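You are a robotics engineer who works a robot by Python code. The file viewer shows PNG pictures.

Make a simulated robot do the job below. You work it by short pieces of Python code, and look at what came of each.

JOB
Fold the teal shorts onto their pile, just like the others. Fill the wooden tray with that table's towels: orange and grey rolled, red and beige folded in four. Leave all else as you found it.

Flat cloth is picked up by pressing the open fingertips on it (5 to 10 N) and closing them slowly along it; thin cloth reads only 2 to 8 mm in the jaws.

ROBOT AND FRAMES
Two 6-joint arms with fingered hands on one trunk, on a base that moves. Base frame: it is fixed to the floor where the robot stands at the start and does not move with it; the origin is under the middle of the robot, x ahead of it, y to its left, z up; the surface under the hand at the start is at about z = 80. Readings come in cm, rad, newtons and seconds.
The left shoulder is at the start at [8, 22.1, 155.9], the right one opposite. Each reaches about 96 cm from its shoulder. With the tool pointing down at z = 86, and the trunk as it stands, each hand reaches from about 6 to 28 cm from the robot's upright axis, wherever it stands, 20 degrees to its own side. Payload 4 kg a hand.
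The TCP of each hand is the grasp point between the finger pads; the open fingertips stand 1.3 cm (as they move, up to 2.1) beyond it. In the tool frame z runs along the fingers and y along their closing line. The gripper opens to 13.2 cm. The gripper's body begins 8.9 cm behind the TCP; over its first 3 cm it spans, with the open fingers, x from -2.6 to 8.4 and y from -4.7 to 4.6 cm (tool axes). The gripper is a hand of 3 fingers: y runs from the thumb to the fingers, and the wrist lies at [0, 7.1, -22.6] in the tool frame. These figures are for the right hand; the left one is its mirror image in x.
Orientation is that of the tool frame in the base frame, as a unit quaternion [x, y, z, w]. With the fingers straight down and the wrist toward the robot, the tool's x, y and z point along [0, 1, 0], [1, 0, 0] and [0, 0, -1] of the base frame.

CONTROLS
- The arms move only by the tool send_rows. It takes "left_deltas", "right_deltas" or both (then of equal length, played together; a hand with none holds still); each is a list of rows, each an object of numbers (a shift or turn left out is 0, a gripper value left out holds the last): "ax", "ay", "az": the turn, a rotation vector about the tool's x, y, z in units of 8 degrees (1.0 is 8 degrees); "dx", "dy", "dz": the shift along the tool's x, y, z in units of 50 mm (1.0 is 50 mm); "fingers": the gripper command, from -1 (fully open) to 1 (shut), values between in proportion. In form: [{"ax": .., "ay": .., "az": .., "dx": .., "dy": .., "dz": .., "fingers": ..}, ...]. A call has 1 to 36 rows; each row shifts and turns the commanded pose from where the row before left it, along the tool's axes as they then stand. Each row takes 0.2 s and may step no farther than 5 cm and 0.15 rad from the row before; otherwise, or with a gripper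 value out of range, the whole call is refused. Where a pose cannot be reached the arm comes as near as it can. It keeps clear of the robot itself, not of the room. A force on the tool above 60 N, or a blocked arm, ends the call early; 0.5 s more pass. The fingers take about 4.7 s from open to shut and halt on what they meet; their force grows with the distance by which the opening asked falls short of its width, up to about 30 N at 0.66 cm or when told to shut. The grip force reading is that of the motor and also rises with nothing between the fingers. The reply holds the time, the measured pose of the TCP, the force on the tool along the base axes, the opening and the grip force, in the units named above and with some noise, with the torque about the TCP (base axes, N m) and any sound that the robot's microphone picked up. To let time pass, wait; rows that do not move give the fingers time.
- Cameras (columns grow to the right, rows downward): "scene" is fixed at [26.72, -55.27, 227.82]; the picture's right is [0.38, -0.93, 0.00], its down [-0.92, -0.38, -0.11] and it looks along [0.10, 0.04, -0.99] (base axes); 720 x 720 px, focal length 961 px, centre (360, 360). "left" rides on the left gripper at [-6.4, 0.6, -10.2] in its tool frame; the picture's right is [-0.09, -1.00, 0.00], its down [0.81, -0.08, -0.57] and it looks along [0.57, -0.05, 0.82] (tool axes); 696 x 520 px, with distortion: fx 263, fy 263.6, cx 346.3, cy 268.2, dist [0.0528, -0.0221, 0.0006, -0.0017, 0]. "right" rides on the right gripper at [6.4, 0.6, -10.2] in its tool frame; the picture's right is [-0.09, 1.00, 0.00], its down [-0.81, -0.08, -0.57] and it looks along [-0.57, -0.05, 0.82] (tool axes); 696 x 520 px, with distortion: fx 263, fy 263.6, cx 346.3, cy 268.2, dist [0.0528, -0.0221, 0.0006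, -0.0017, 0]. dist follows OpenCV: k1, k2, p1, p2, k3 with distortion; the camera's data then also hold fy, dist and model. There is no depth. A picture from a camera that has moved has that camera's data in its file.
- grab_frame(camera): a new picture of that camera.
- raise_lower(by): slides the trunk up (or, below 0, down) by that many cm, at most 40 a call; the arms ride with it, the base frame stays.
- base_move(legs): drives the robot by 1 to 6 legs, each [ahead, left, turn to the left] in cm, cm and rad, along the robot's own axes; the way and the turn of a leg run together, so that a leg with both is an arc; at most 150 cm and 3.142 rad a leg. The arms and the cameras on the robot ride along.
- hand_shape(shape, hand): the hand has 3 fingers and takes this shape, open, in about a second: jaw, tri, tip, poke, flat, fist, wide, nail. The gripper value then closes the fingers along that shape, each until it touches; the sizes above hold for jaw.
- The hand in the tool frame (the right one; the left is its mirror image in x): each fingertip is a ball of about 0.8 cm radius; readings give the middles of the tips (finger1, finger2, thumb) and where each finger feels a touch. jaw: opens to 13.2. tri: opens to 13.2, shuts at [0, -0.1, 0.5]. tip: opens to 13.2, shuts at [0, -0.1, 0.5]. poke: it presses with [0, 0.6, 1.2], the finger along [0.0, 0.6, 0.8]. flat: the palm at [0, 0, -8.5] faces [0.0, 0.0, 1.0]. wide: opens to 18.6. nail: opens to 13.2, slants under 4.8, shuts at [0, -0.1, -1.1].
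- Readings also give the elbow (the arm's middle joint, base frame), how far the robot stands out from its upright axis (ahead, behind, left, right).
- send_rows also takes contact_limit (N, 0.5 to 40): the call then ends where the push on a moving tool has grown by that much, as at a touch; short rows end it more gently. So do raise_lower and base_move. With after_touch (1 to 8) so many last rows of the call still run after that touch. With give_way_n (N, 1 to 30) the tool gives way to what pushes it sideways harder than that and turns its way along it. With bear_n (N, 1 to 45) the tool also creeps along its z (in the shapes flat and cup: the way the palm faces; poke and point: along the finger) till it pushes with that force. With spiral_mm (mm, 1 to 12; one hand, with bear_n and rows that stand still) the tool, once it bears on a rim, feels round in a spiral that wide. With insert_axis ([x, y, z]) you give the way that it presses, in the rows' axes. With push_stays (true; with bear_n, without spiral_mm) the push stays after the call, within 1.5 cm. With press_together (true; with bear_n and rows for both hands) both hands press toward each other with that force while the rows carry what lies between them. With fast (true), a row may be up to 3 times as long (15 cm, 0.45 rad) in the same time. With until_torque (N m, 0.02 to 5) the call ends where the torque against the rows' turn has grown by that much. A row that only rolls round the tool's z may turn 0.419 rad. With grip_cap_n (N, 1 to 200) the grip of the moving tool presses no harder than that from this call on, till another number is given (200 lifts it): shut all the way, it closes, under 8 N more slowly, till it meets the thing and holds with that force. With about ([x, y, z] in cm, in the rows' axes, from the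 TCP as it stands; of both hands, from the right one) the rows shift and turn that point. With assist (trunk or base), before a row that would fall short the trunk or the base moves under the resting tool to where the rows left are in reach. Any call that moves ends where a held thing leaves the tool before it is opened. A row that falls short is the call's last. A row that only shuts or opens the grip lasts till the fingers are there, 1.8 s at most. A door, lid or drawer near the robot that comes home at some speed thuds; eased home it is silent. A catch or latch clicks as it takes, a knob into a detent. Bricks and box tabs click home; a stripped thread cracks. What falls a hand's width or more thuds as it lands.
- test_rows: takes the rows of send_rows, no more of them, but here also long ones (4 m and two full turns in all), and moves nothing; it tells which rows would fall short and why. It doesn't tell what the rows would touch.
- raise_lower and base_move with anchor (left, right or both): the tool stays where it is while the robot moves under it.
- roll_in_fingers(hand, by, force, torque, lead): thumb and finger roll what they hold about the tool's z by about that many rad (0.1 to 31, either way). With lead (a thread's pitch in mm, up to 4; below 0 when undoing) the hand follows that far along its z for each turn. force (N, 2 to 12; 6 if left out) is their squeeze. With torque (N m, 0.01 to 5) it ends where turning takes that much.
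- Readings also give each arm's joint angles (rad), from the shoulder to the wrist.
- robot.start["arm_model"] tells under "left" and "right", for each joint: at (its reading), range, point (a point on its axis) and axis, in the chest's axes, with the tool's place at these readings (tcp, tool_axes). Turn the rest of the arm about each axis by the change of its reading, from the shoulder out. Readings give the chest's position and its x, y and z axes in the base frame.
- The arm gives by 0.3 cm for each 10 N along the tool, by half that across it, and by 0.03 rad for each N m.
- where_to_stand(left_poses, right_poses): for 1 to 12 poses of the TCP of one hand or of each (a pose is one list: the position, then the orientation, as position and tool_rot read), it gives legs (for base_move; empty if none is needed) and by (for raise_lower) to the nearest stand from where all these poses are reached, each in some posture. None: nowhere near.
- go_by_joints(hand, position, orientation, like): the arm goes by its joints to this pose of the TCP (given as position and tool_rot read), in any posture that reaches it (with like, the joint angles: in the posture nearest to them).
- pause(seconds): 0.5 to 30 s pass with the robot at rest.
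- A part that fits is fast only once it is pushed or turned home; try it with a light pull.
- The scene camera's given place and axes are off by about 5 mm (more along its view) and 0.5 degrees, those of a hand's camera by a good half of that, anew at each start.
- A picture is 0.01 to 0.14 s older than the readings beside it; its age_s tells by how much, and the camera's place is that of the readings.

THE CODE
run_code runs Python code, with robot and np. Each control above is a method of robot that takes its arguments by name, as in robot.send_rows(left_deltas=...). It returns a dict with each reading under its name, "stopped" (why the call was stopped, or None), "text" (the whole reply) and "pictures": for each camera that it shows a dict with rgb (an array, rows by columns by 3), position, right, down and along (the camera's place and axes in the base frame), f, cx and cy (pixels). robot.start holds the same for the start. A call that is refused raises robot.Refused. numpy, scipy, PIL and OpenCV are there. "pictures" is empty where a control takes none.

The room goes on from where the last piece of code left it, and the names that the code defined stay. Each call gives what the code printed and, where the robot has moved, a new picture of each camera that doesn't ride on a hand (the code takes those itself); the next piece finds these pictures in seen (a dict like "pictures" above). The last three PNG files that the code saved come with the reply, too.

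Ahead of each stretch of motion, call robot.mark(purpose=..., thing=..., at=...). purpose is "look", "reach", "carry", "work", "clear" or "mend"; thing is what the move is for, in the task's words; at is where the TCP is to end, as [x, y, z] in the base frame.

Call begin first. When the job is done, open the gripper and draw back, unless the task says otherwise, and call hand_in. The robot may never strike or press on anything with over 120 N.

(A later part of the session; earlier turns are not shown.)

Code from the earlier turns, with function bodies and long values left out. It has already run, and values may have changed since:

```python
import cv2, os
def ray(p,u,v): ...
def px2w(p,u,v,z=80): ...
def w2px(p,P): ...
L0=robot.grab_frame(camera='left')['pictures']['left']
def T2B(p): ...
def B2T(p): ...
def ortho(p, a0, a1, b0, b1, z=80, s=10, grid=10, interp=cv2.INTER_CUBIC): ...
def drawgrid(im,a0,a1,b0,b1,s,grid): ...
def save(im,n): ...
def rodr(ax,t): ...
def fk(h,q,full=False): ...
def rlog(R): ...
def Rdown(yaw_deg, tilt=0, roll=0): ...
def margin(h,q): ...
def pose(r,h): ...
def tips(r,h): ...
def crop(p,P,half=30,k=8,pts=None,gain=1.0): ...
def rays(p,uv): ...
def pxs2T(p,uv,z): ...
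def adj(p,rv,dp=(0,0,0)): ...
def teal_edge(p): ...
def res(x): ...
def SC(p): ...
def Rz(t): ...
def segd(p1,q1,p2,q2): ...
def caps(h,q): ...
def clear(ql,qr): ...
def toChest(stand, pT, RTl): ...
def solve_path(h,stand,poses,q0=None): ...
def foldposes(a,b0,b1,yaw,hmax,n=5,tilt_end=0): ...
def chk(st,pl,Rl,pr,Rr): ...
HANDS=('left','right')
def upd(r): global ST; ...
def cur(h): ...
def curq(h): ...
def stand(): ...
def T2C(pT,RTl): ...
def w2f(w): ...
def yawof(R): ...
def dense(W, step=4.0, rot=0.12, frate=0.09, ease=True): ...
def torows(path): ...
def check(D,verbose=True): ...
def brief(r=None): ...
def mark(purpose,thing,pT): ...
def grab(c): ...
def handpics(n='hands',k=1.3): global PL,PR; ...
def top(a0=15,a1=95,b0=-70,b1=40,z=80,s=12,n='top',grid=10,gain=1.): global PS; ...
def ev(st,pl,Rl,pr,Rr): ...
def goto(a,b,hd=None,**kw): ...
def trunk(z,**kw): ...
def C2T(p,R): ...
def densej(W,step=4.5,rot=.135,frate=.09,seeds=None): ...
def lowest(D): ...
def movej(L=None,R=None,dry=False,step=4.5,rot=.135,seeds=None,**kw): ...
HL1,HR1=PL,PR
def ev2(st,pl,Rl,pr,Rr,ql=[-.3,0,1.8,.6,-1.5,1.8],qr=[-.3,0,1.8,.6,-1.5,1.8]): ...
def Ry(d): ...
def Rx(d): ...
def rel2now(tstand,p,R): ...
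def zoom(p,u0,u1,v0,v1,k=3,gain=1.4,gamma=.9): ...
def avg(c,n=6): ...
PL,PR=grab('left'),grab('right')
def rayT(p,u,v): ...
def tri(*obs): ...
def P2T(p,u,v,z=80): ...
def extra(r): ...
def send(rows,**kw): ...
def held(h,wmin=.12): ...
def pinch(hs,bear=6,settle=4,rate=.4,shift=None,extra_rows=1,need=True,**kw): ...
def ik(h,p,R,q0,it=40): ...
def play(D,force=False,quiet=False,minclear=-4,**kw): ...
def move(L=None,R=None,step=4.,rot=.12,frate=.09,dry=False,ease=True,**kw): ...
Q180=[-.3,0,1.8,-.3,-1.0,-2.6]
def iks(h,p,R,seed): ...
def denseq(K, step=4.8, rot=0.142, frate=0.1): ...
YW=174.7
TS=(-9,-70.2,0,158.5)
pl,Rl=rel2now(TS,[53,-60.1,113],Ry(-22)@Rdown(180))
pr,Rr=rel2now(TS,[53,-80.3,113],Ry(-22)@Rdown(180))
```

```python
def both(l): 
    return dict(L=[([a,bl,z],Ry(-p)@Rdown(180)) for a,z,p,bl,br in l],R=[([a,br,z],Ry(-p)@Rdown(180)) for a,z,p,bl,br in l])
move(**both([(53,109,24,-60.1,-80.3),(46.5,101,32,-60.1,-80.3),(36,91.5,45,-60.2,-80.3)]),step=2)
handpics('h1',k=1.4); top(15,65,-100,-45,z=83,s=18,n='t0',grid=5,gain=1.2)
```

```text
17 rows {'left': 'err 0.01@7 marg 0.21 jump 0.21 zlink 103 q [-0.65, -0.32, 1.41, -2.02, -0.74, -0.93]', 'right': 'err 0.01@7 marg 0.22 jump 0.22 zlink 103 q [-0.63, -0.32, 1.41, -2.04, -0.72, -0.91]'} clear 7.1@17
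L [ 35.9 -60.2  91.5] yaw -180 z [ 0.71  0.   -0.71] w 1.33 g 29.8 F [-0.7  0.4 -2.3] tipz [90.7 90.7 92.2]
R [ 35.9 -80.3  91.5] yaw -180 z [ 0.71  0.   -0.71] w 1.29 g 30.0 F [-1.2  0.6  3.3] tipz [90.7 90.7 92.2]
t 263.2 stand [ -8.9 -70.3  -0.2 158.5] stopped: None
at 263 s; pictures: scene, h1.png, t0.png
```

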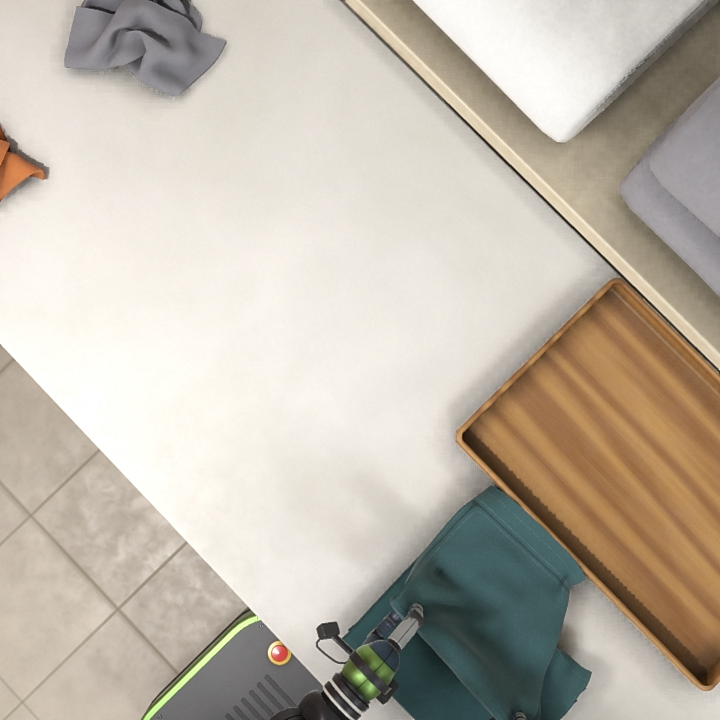

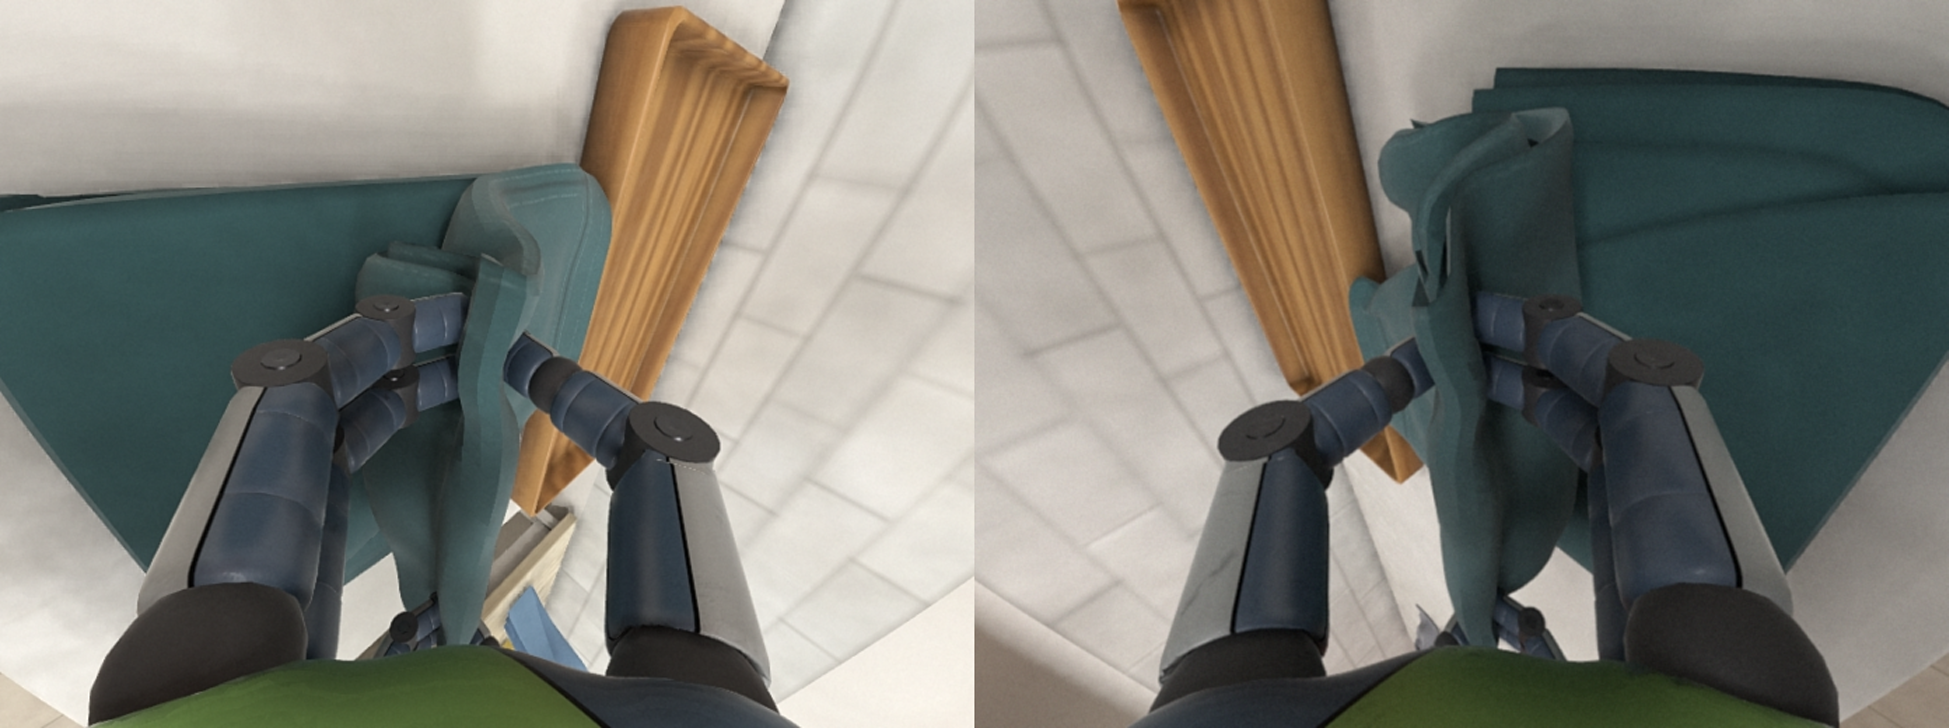

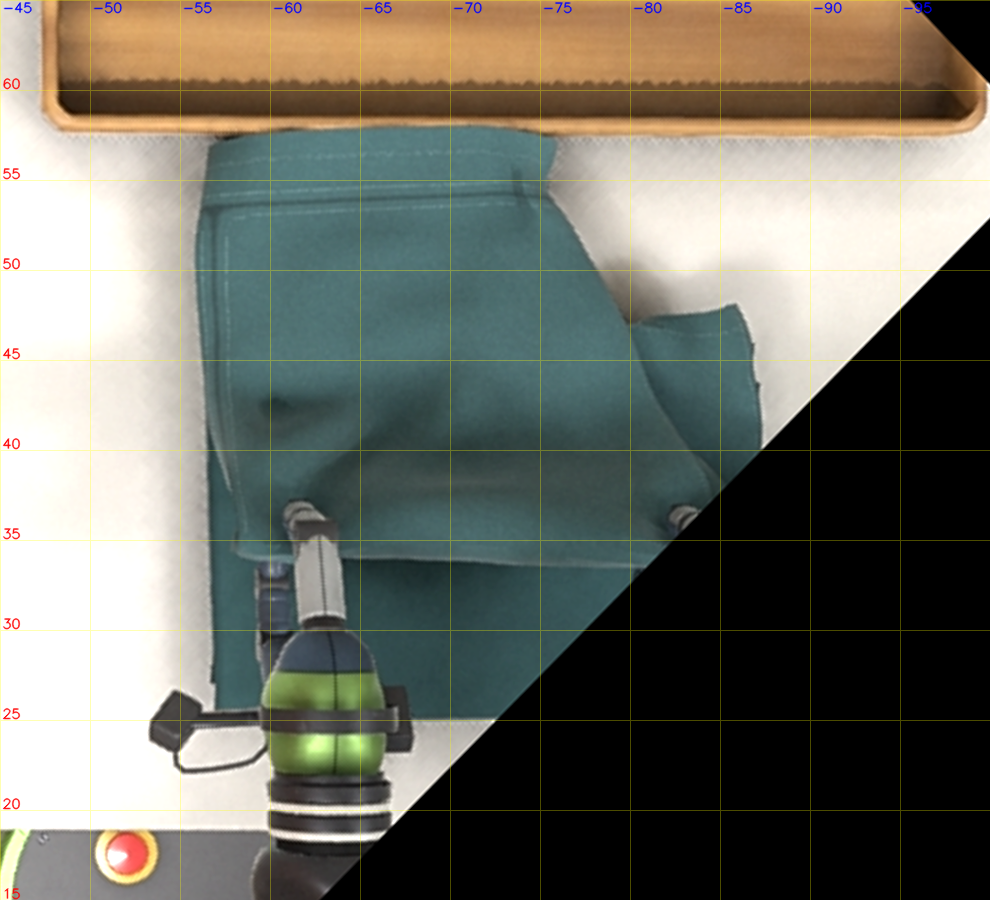

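```python
move(**both([(31,88,50,-60.3,-80.3),(27.2,85.2,53,-60.4,-80.3)]),step=1.6)
handpics('h1',k=1.4); top(15,65,-100,-45,z=83.5,s=18,n='t0',grid=5,gain=1.2)
```

```text
9 rows {'left': 'err 0.00@0 marg 0.69 jump 0.08 zlink 93 q [-1.11, -0.26, 0.98, -1.96, -1.32, -0.66]', 'right': 'err 0.01@0 marg 0.71 jump 0.09 zlink 93 q [-1.08, -0.27, 0.98, -1.99, -1.29, -0.65]'} clear 6.9@9
L [ 27.3 -60.3  85.3] yaw 180 z [ 0.8 -0.  -0.6] w 1.29 g 30.0 F [ 0.4  0.4 -0.7] tipz [84.3 84.4 86. ]
R [ 27.3 -80.3  85.2] yaw 180 z [ 0.8 -0.  -0.6] w 1.25 g 30.1 F [0.  1.4 3.7] tipz [84.3 84.3 85.9]
t 265.6 stand [ -8.9 -70.3  -0.2 158.5] stopped: None
  | left_touch: [[-1.2, 2.75, -0.06], -, -]
at 266 s; pictures: scene, h1.png, t0.png
```

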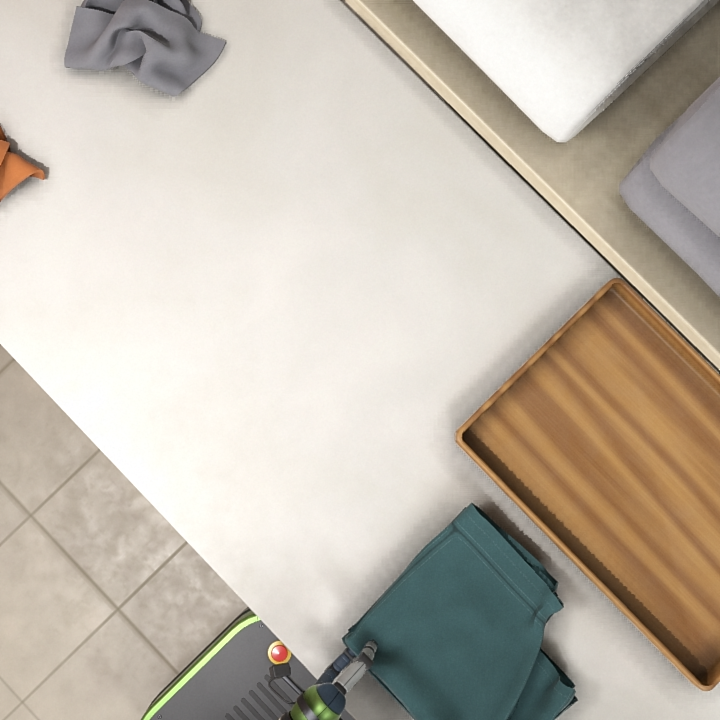

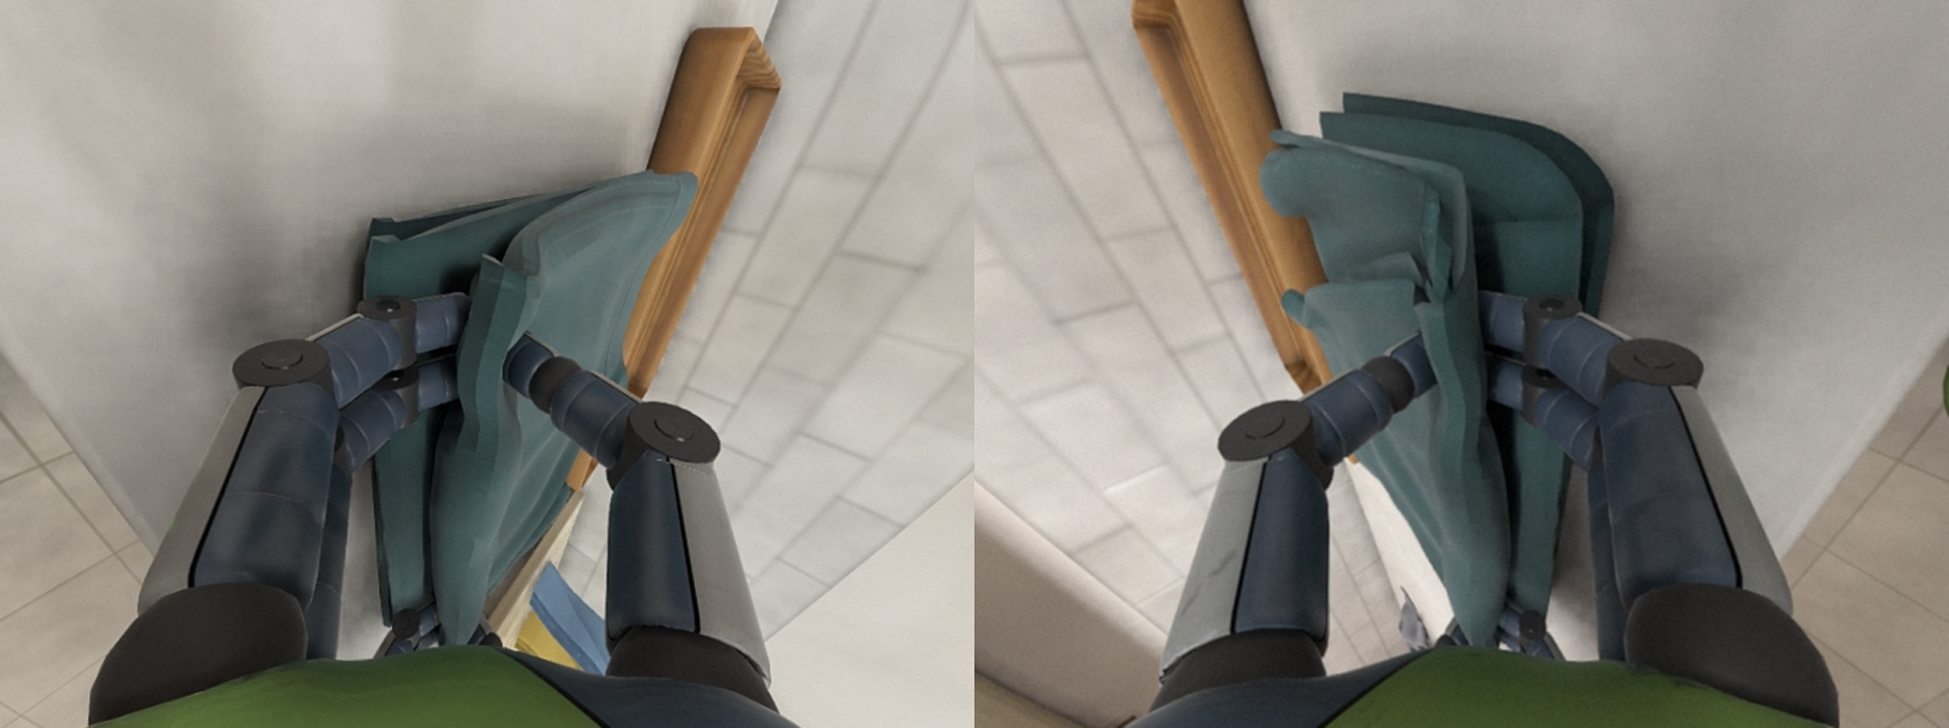

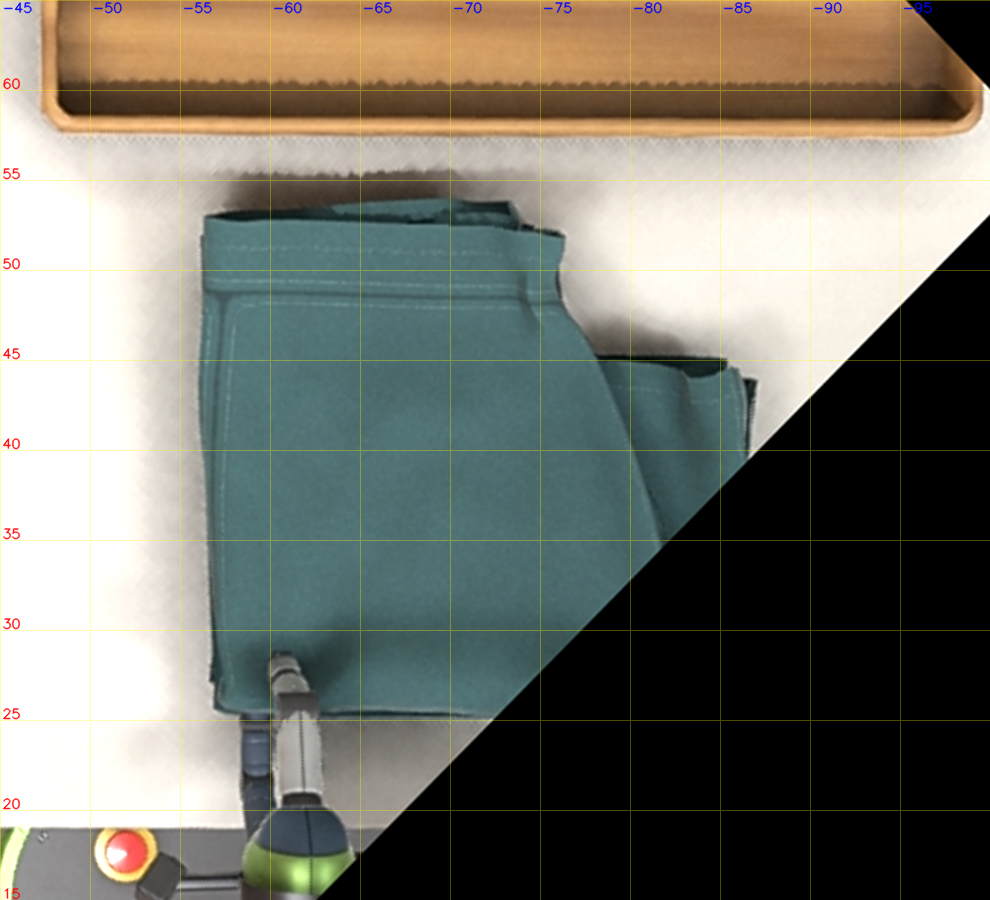

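```python
mark('clear','teal shorts',[19,-60,92])
def rel(h,l): 
    p,R=cur(h); return [(p+np.array(d),None,w) for d,w in l]
l=[([.9,0,1.45],4.5),([-4.8,0,1.6],5),([-7,0,6],5)]
move(L=rel('left',l),R=rel('right',l),step=[1,1.5,3])
handpics('h1',k=1.4); top(15,65,-100,-45,z=83.5,s=18,n='t0',grid=5,gain=1.2)
```

```text
16 rows {'left': 'err 0.01@3 marg 0.23 jump 0.13 zlink 93 q [-1.63, -0.44, 1.36, -1.57, -1.65, -0.92]', 'right': 'err 0.01@0 marg 0.25 jump 0.13 zlink 93 q [-1.62, -0.45, 1.36, -1.58, -1.64, -0.91]'} clear 7.0@16
L [ 20.2 -60.3  91.2] yaw 180 z [ 0.8  0.  -0.6] w 4.95 g 0.1 F [-0.6  1.1 -3. ] tipz [88.3 88.3 93.5]
R [ 20.1 -80.3  91.2] yaw -180 z [ 0.8  -0.   -0.61] w 4.84 g 0.2 F [-1.4  0.7  3.5] tipz [88.3 88.3 93.6]
t 269.8 stand [ -8.9 -70.3  -0.2 158.5] stopped: None
at 270 s; pictures: scene, h1.png, t0.png
```

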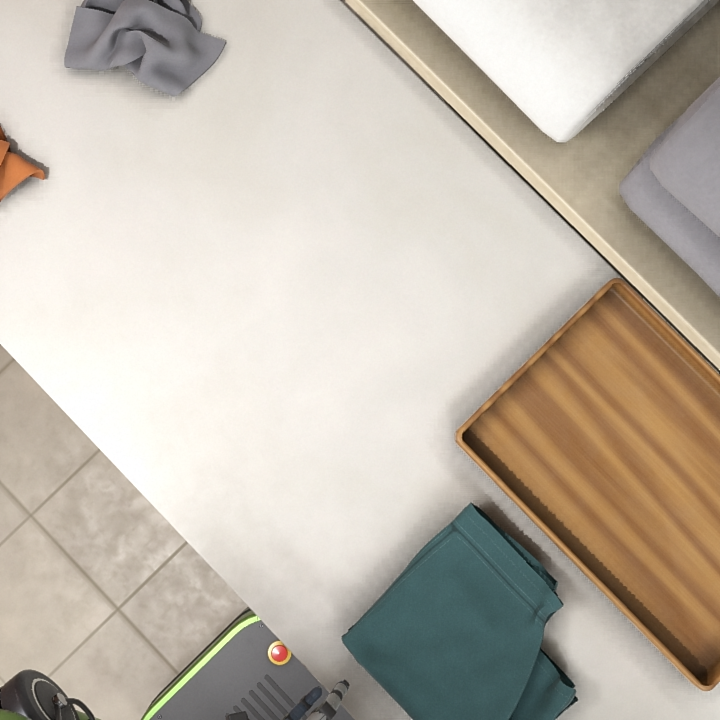

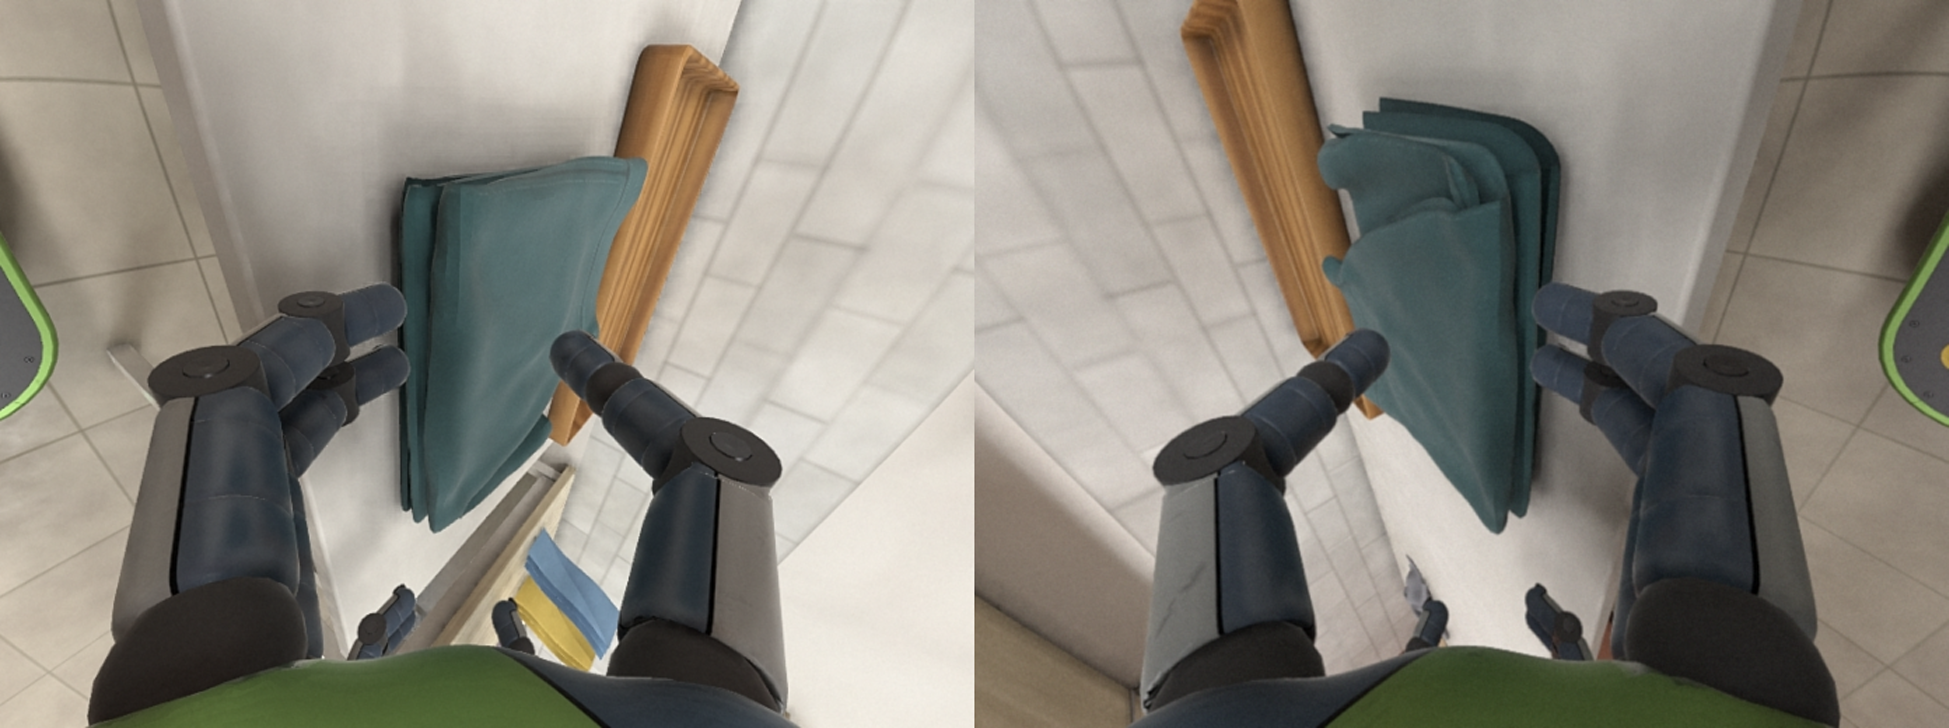

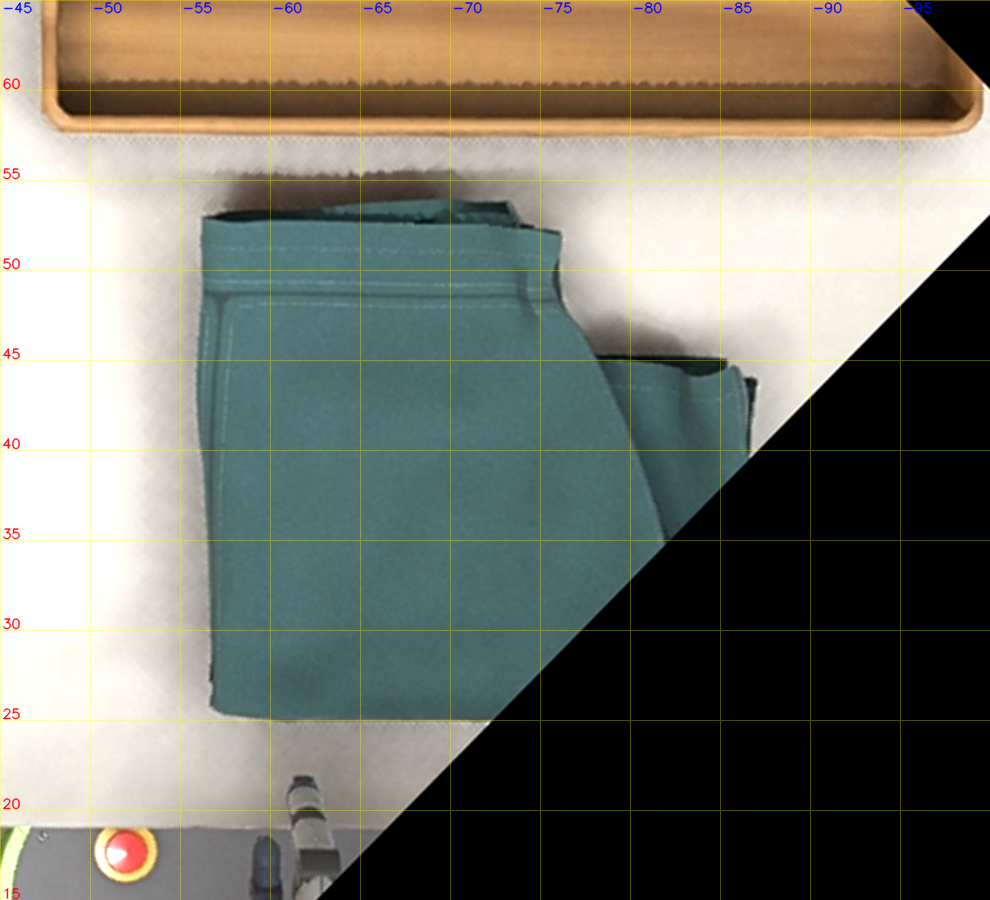

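```python
mark('reach','orange towel',[35,30,106])
D=movej(L=[([36,-54,107],Ry(-12)@Rdown(180),4)],R=[([36,-86,107],Ry(-12)@Rdown(180),4)],dry=True,seeds={'left':Q180,'right':Q180})
D=move(L=[([27,-58,102],Ry(-38)@Rdown(180),4),([36,-56,108],Ry(-22)@Rdown(180),4)],R=[([27,-82,102],Ry(-38)@Rdown(180),4),([36,-84,108],Ry(-22)@Rdown(180),4)],dry=True)
```

```text
left lowest tip 86.2 at [ 20. -58.  90.] path [[20.0, -60.0, 91.0], [20.0, -58.0, 90.0], [20.0, -58.0, 90.0], [22.0, -59.0, 93.0], [29.0, -58.0, 99.0], [36.0, -54.0, 107.0]]
right lowest tip 86.2 at [ 20. -83.  90.] path [[20.0, -80.0, 91.0], [20.0, -82.0, 90.0], [20.0, -82.0, 90.0], [22.0, -81.0, 93.0], [29.0, -82.0, 99.0], [36.0, -86.0, 107.0]]
18 rows {'left': 'err 0.01@16 marg 0.13 jump 0.12 zlink 99 q [-0.23, -0.3, 2.16, -0.22, -0.98, -2.87]', 'right': 'err 0.01@0 marg 0.13 jump 0.12 zlink 99 q [-0.24, -0.29, 2.15, -0.22, -0.97, -2.87]'} clear -6.1@8
every row is in reach
left fingertips at the last pose, as now bent (base frame): [[9.2, -61.5, 105.8], [8.2, -63.7, 105.8], [14.6, -65.2, 107.3]]
right fingertips at the last pose, as now bent (base frame): [[-4.4, -93.1, 105.8], [-3.5, -90.9, 105.9], [1.9, -94.5, 107.4]]
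8 rows {'left': 'err 0.01@6 marg 0.29 jump 0.49 zlink 99 q [-0.34, -0.38, 2.18, -0.44, -0.79, -2.66]', 'right': 'err 0.01@0 marg 0.30 jump 0.48 zlink 99 q [-0.35, -0.38, 2.17, -0.43, -0.79, -2.66]'} clear 7.0@0
every row is in reach
at 270 s; pictures: scene
```

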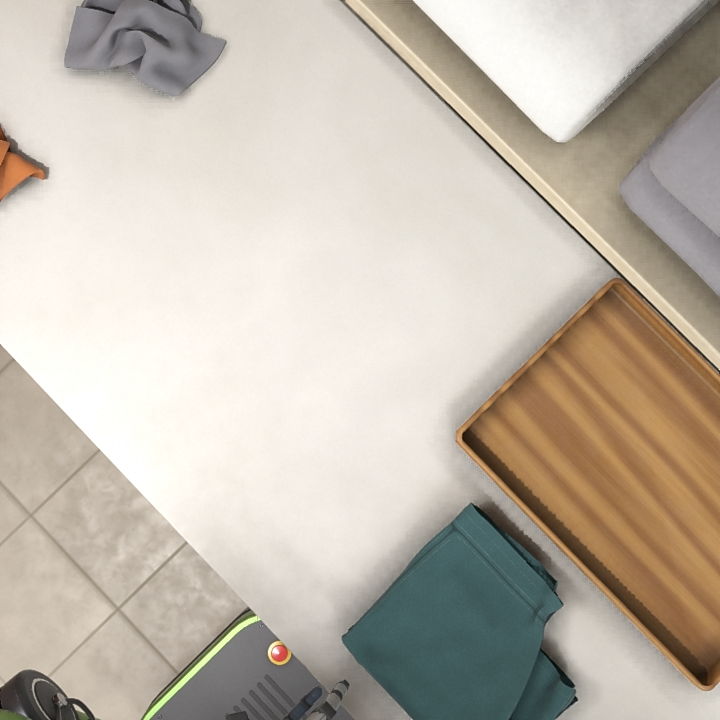

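```python
move(L=[([27,-59,99],Ry(-38)@Rdown(180),4),([35,-57,103],Ry(-15)@Rdown(180),4)],R=[([27,-81,99],Ry(-38)@Rdown(180),4),([35,-83,103],Ry(-15)@Rdown(180),4)],step=2.5,rot=.07,quiet=True)
goto(-6,22,0)
handpics('h1',k=1.4); V1=(PL,PR)
save(np.hstack([ortho(PL,15,90,10,80,z=82,s=13,grid=10),ortho(PR,15,90,10,80,z=82,s=13,grid=10)]),'o')
```

```text
L [ 38.1  34.8 103. ] yaw -180 z [ 0.26  0.   -0.96] w 4.1 g 0.2 F [-0.3  0.4 -1.2] tipz [101.8 101.8 103.4]
R [ 38.2   8.9 103. ] yaw -180 z [ 0.27  0.   -0.96] w 3.98 g 0.0 F [-1.   1.1  2.1] tipz [101.7 101.8 103.5]
t 277.9 stand [ -5.9  21.7  -0.2 158.5] stopped: None
at 278 s; pictures: scene, h1.png, o.png
```

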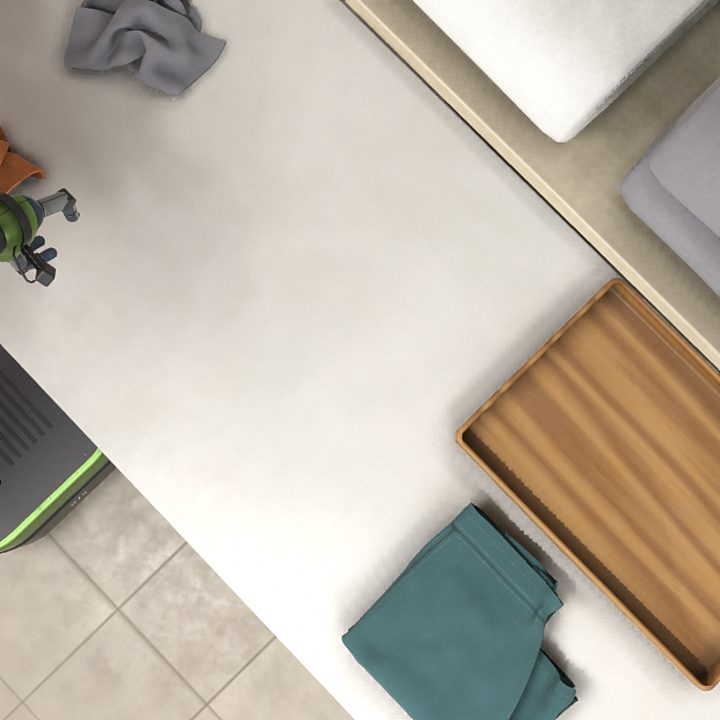

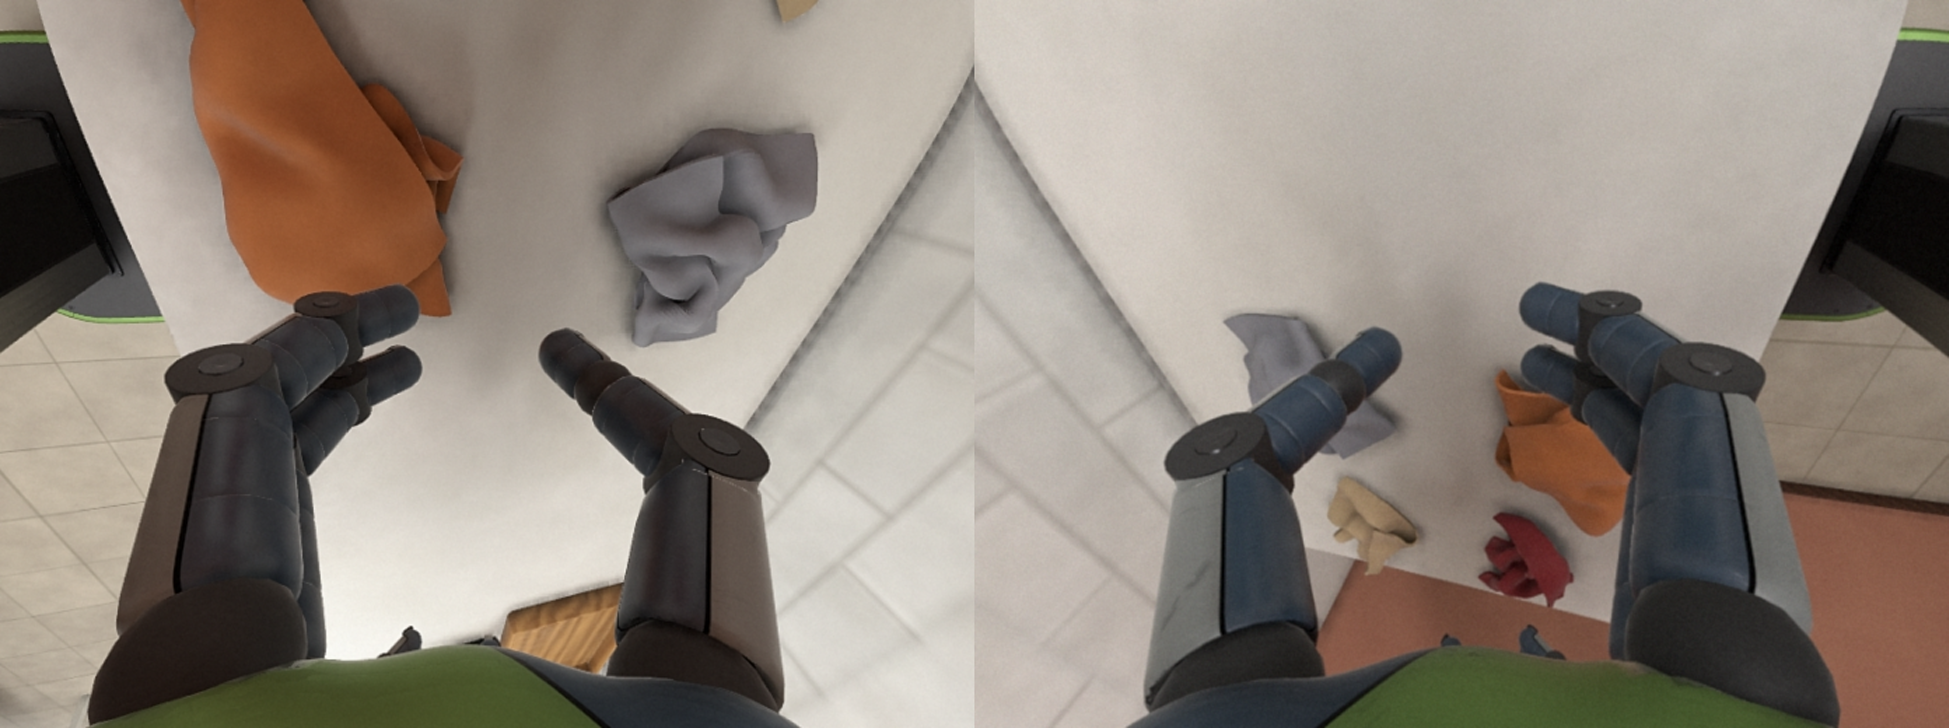

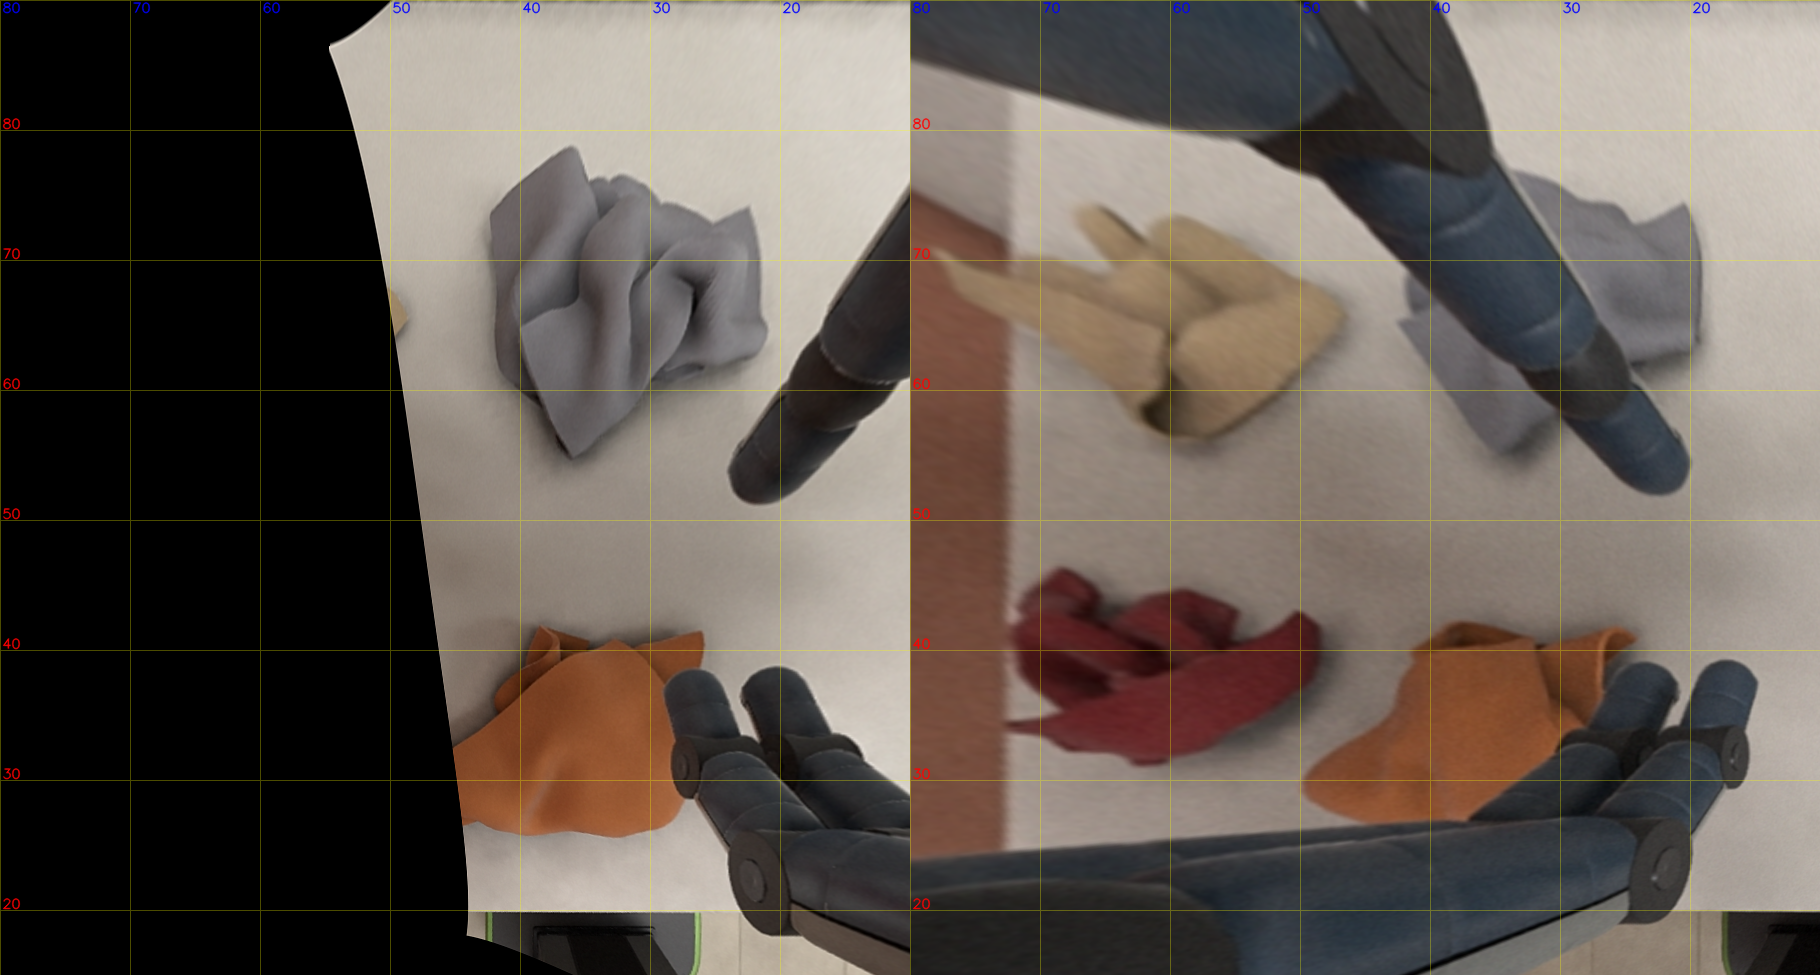

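```python
def cropT(p,PT,half=80,k=4,gain=1.2,lab=True):
    u,v=w2px(p,T2B(PT)); u0,v0=int(u)-half,int(v)-half
    M=np.array([[k,0,-u0*k+(k-1)/2],[0,k,-v0*k+(k-1)/2]],float)
    im=cv2.warpAffine(np.ascontiguousarray(p['rgb']),M,(int(2*half*k),int(2*half*k)),flags=cv2.INTER_CUBIC)
    im=np.clip(im*gain,0,255).astype(np.uint8)
    if lab:
        st=20 if half>45 else 10
        for uu in range((u0//st+1)*st,u0+2*half,st):
            x=int((uu-u0)*k+(k-1)/2); cv2.line(im,(x,0),(x,8),(0,0,255),1); cv2.putText(im,str(uu),(x-12,20),0,.4,(0,0,255),1,cv2.LINE_AA)
        for vv in range((v0//st+1)*st,v0+2*half,st):
            y=int((vv-v0)*k+(k-1)/2); cv2.line(im,(0,y),(8,y),(255,0,0),1); cv2.putText(im,str(vv),(10,y+4),0,.4,(255,0,0),1,cv2.LINE_AA)
    return im
O=[34,34,83]
save(np.hstack([cropT(L0,O,75,6),cropT(PL,[35,34,83],112,4)[:900,:900] if False else cv2.resize(cropT(PL,[35,34,83],125,4,1.5),(900,900))]),'z1')
save(np.hstack([cropT(HL1,[34,32,83],112,4,1.2),cropT(HR1,O,56,8,1.3)]),'z2')
save(np.hstack([cropT(PR,O,75,6,1.4),cropT(grab('scene'),[36,28,83],45,10,1.4)]),'z3')
```

```text
at 278 s; pictures: z1.png, z2.png, z3.png
```

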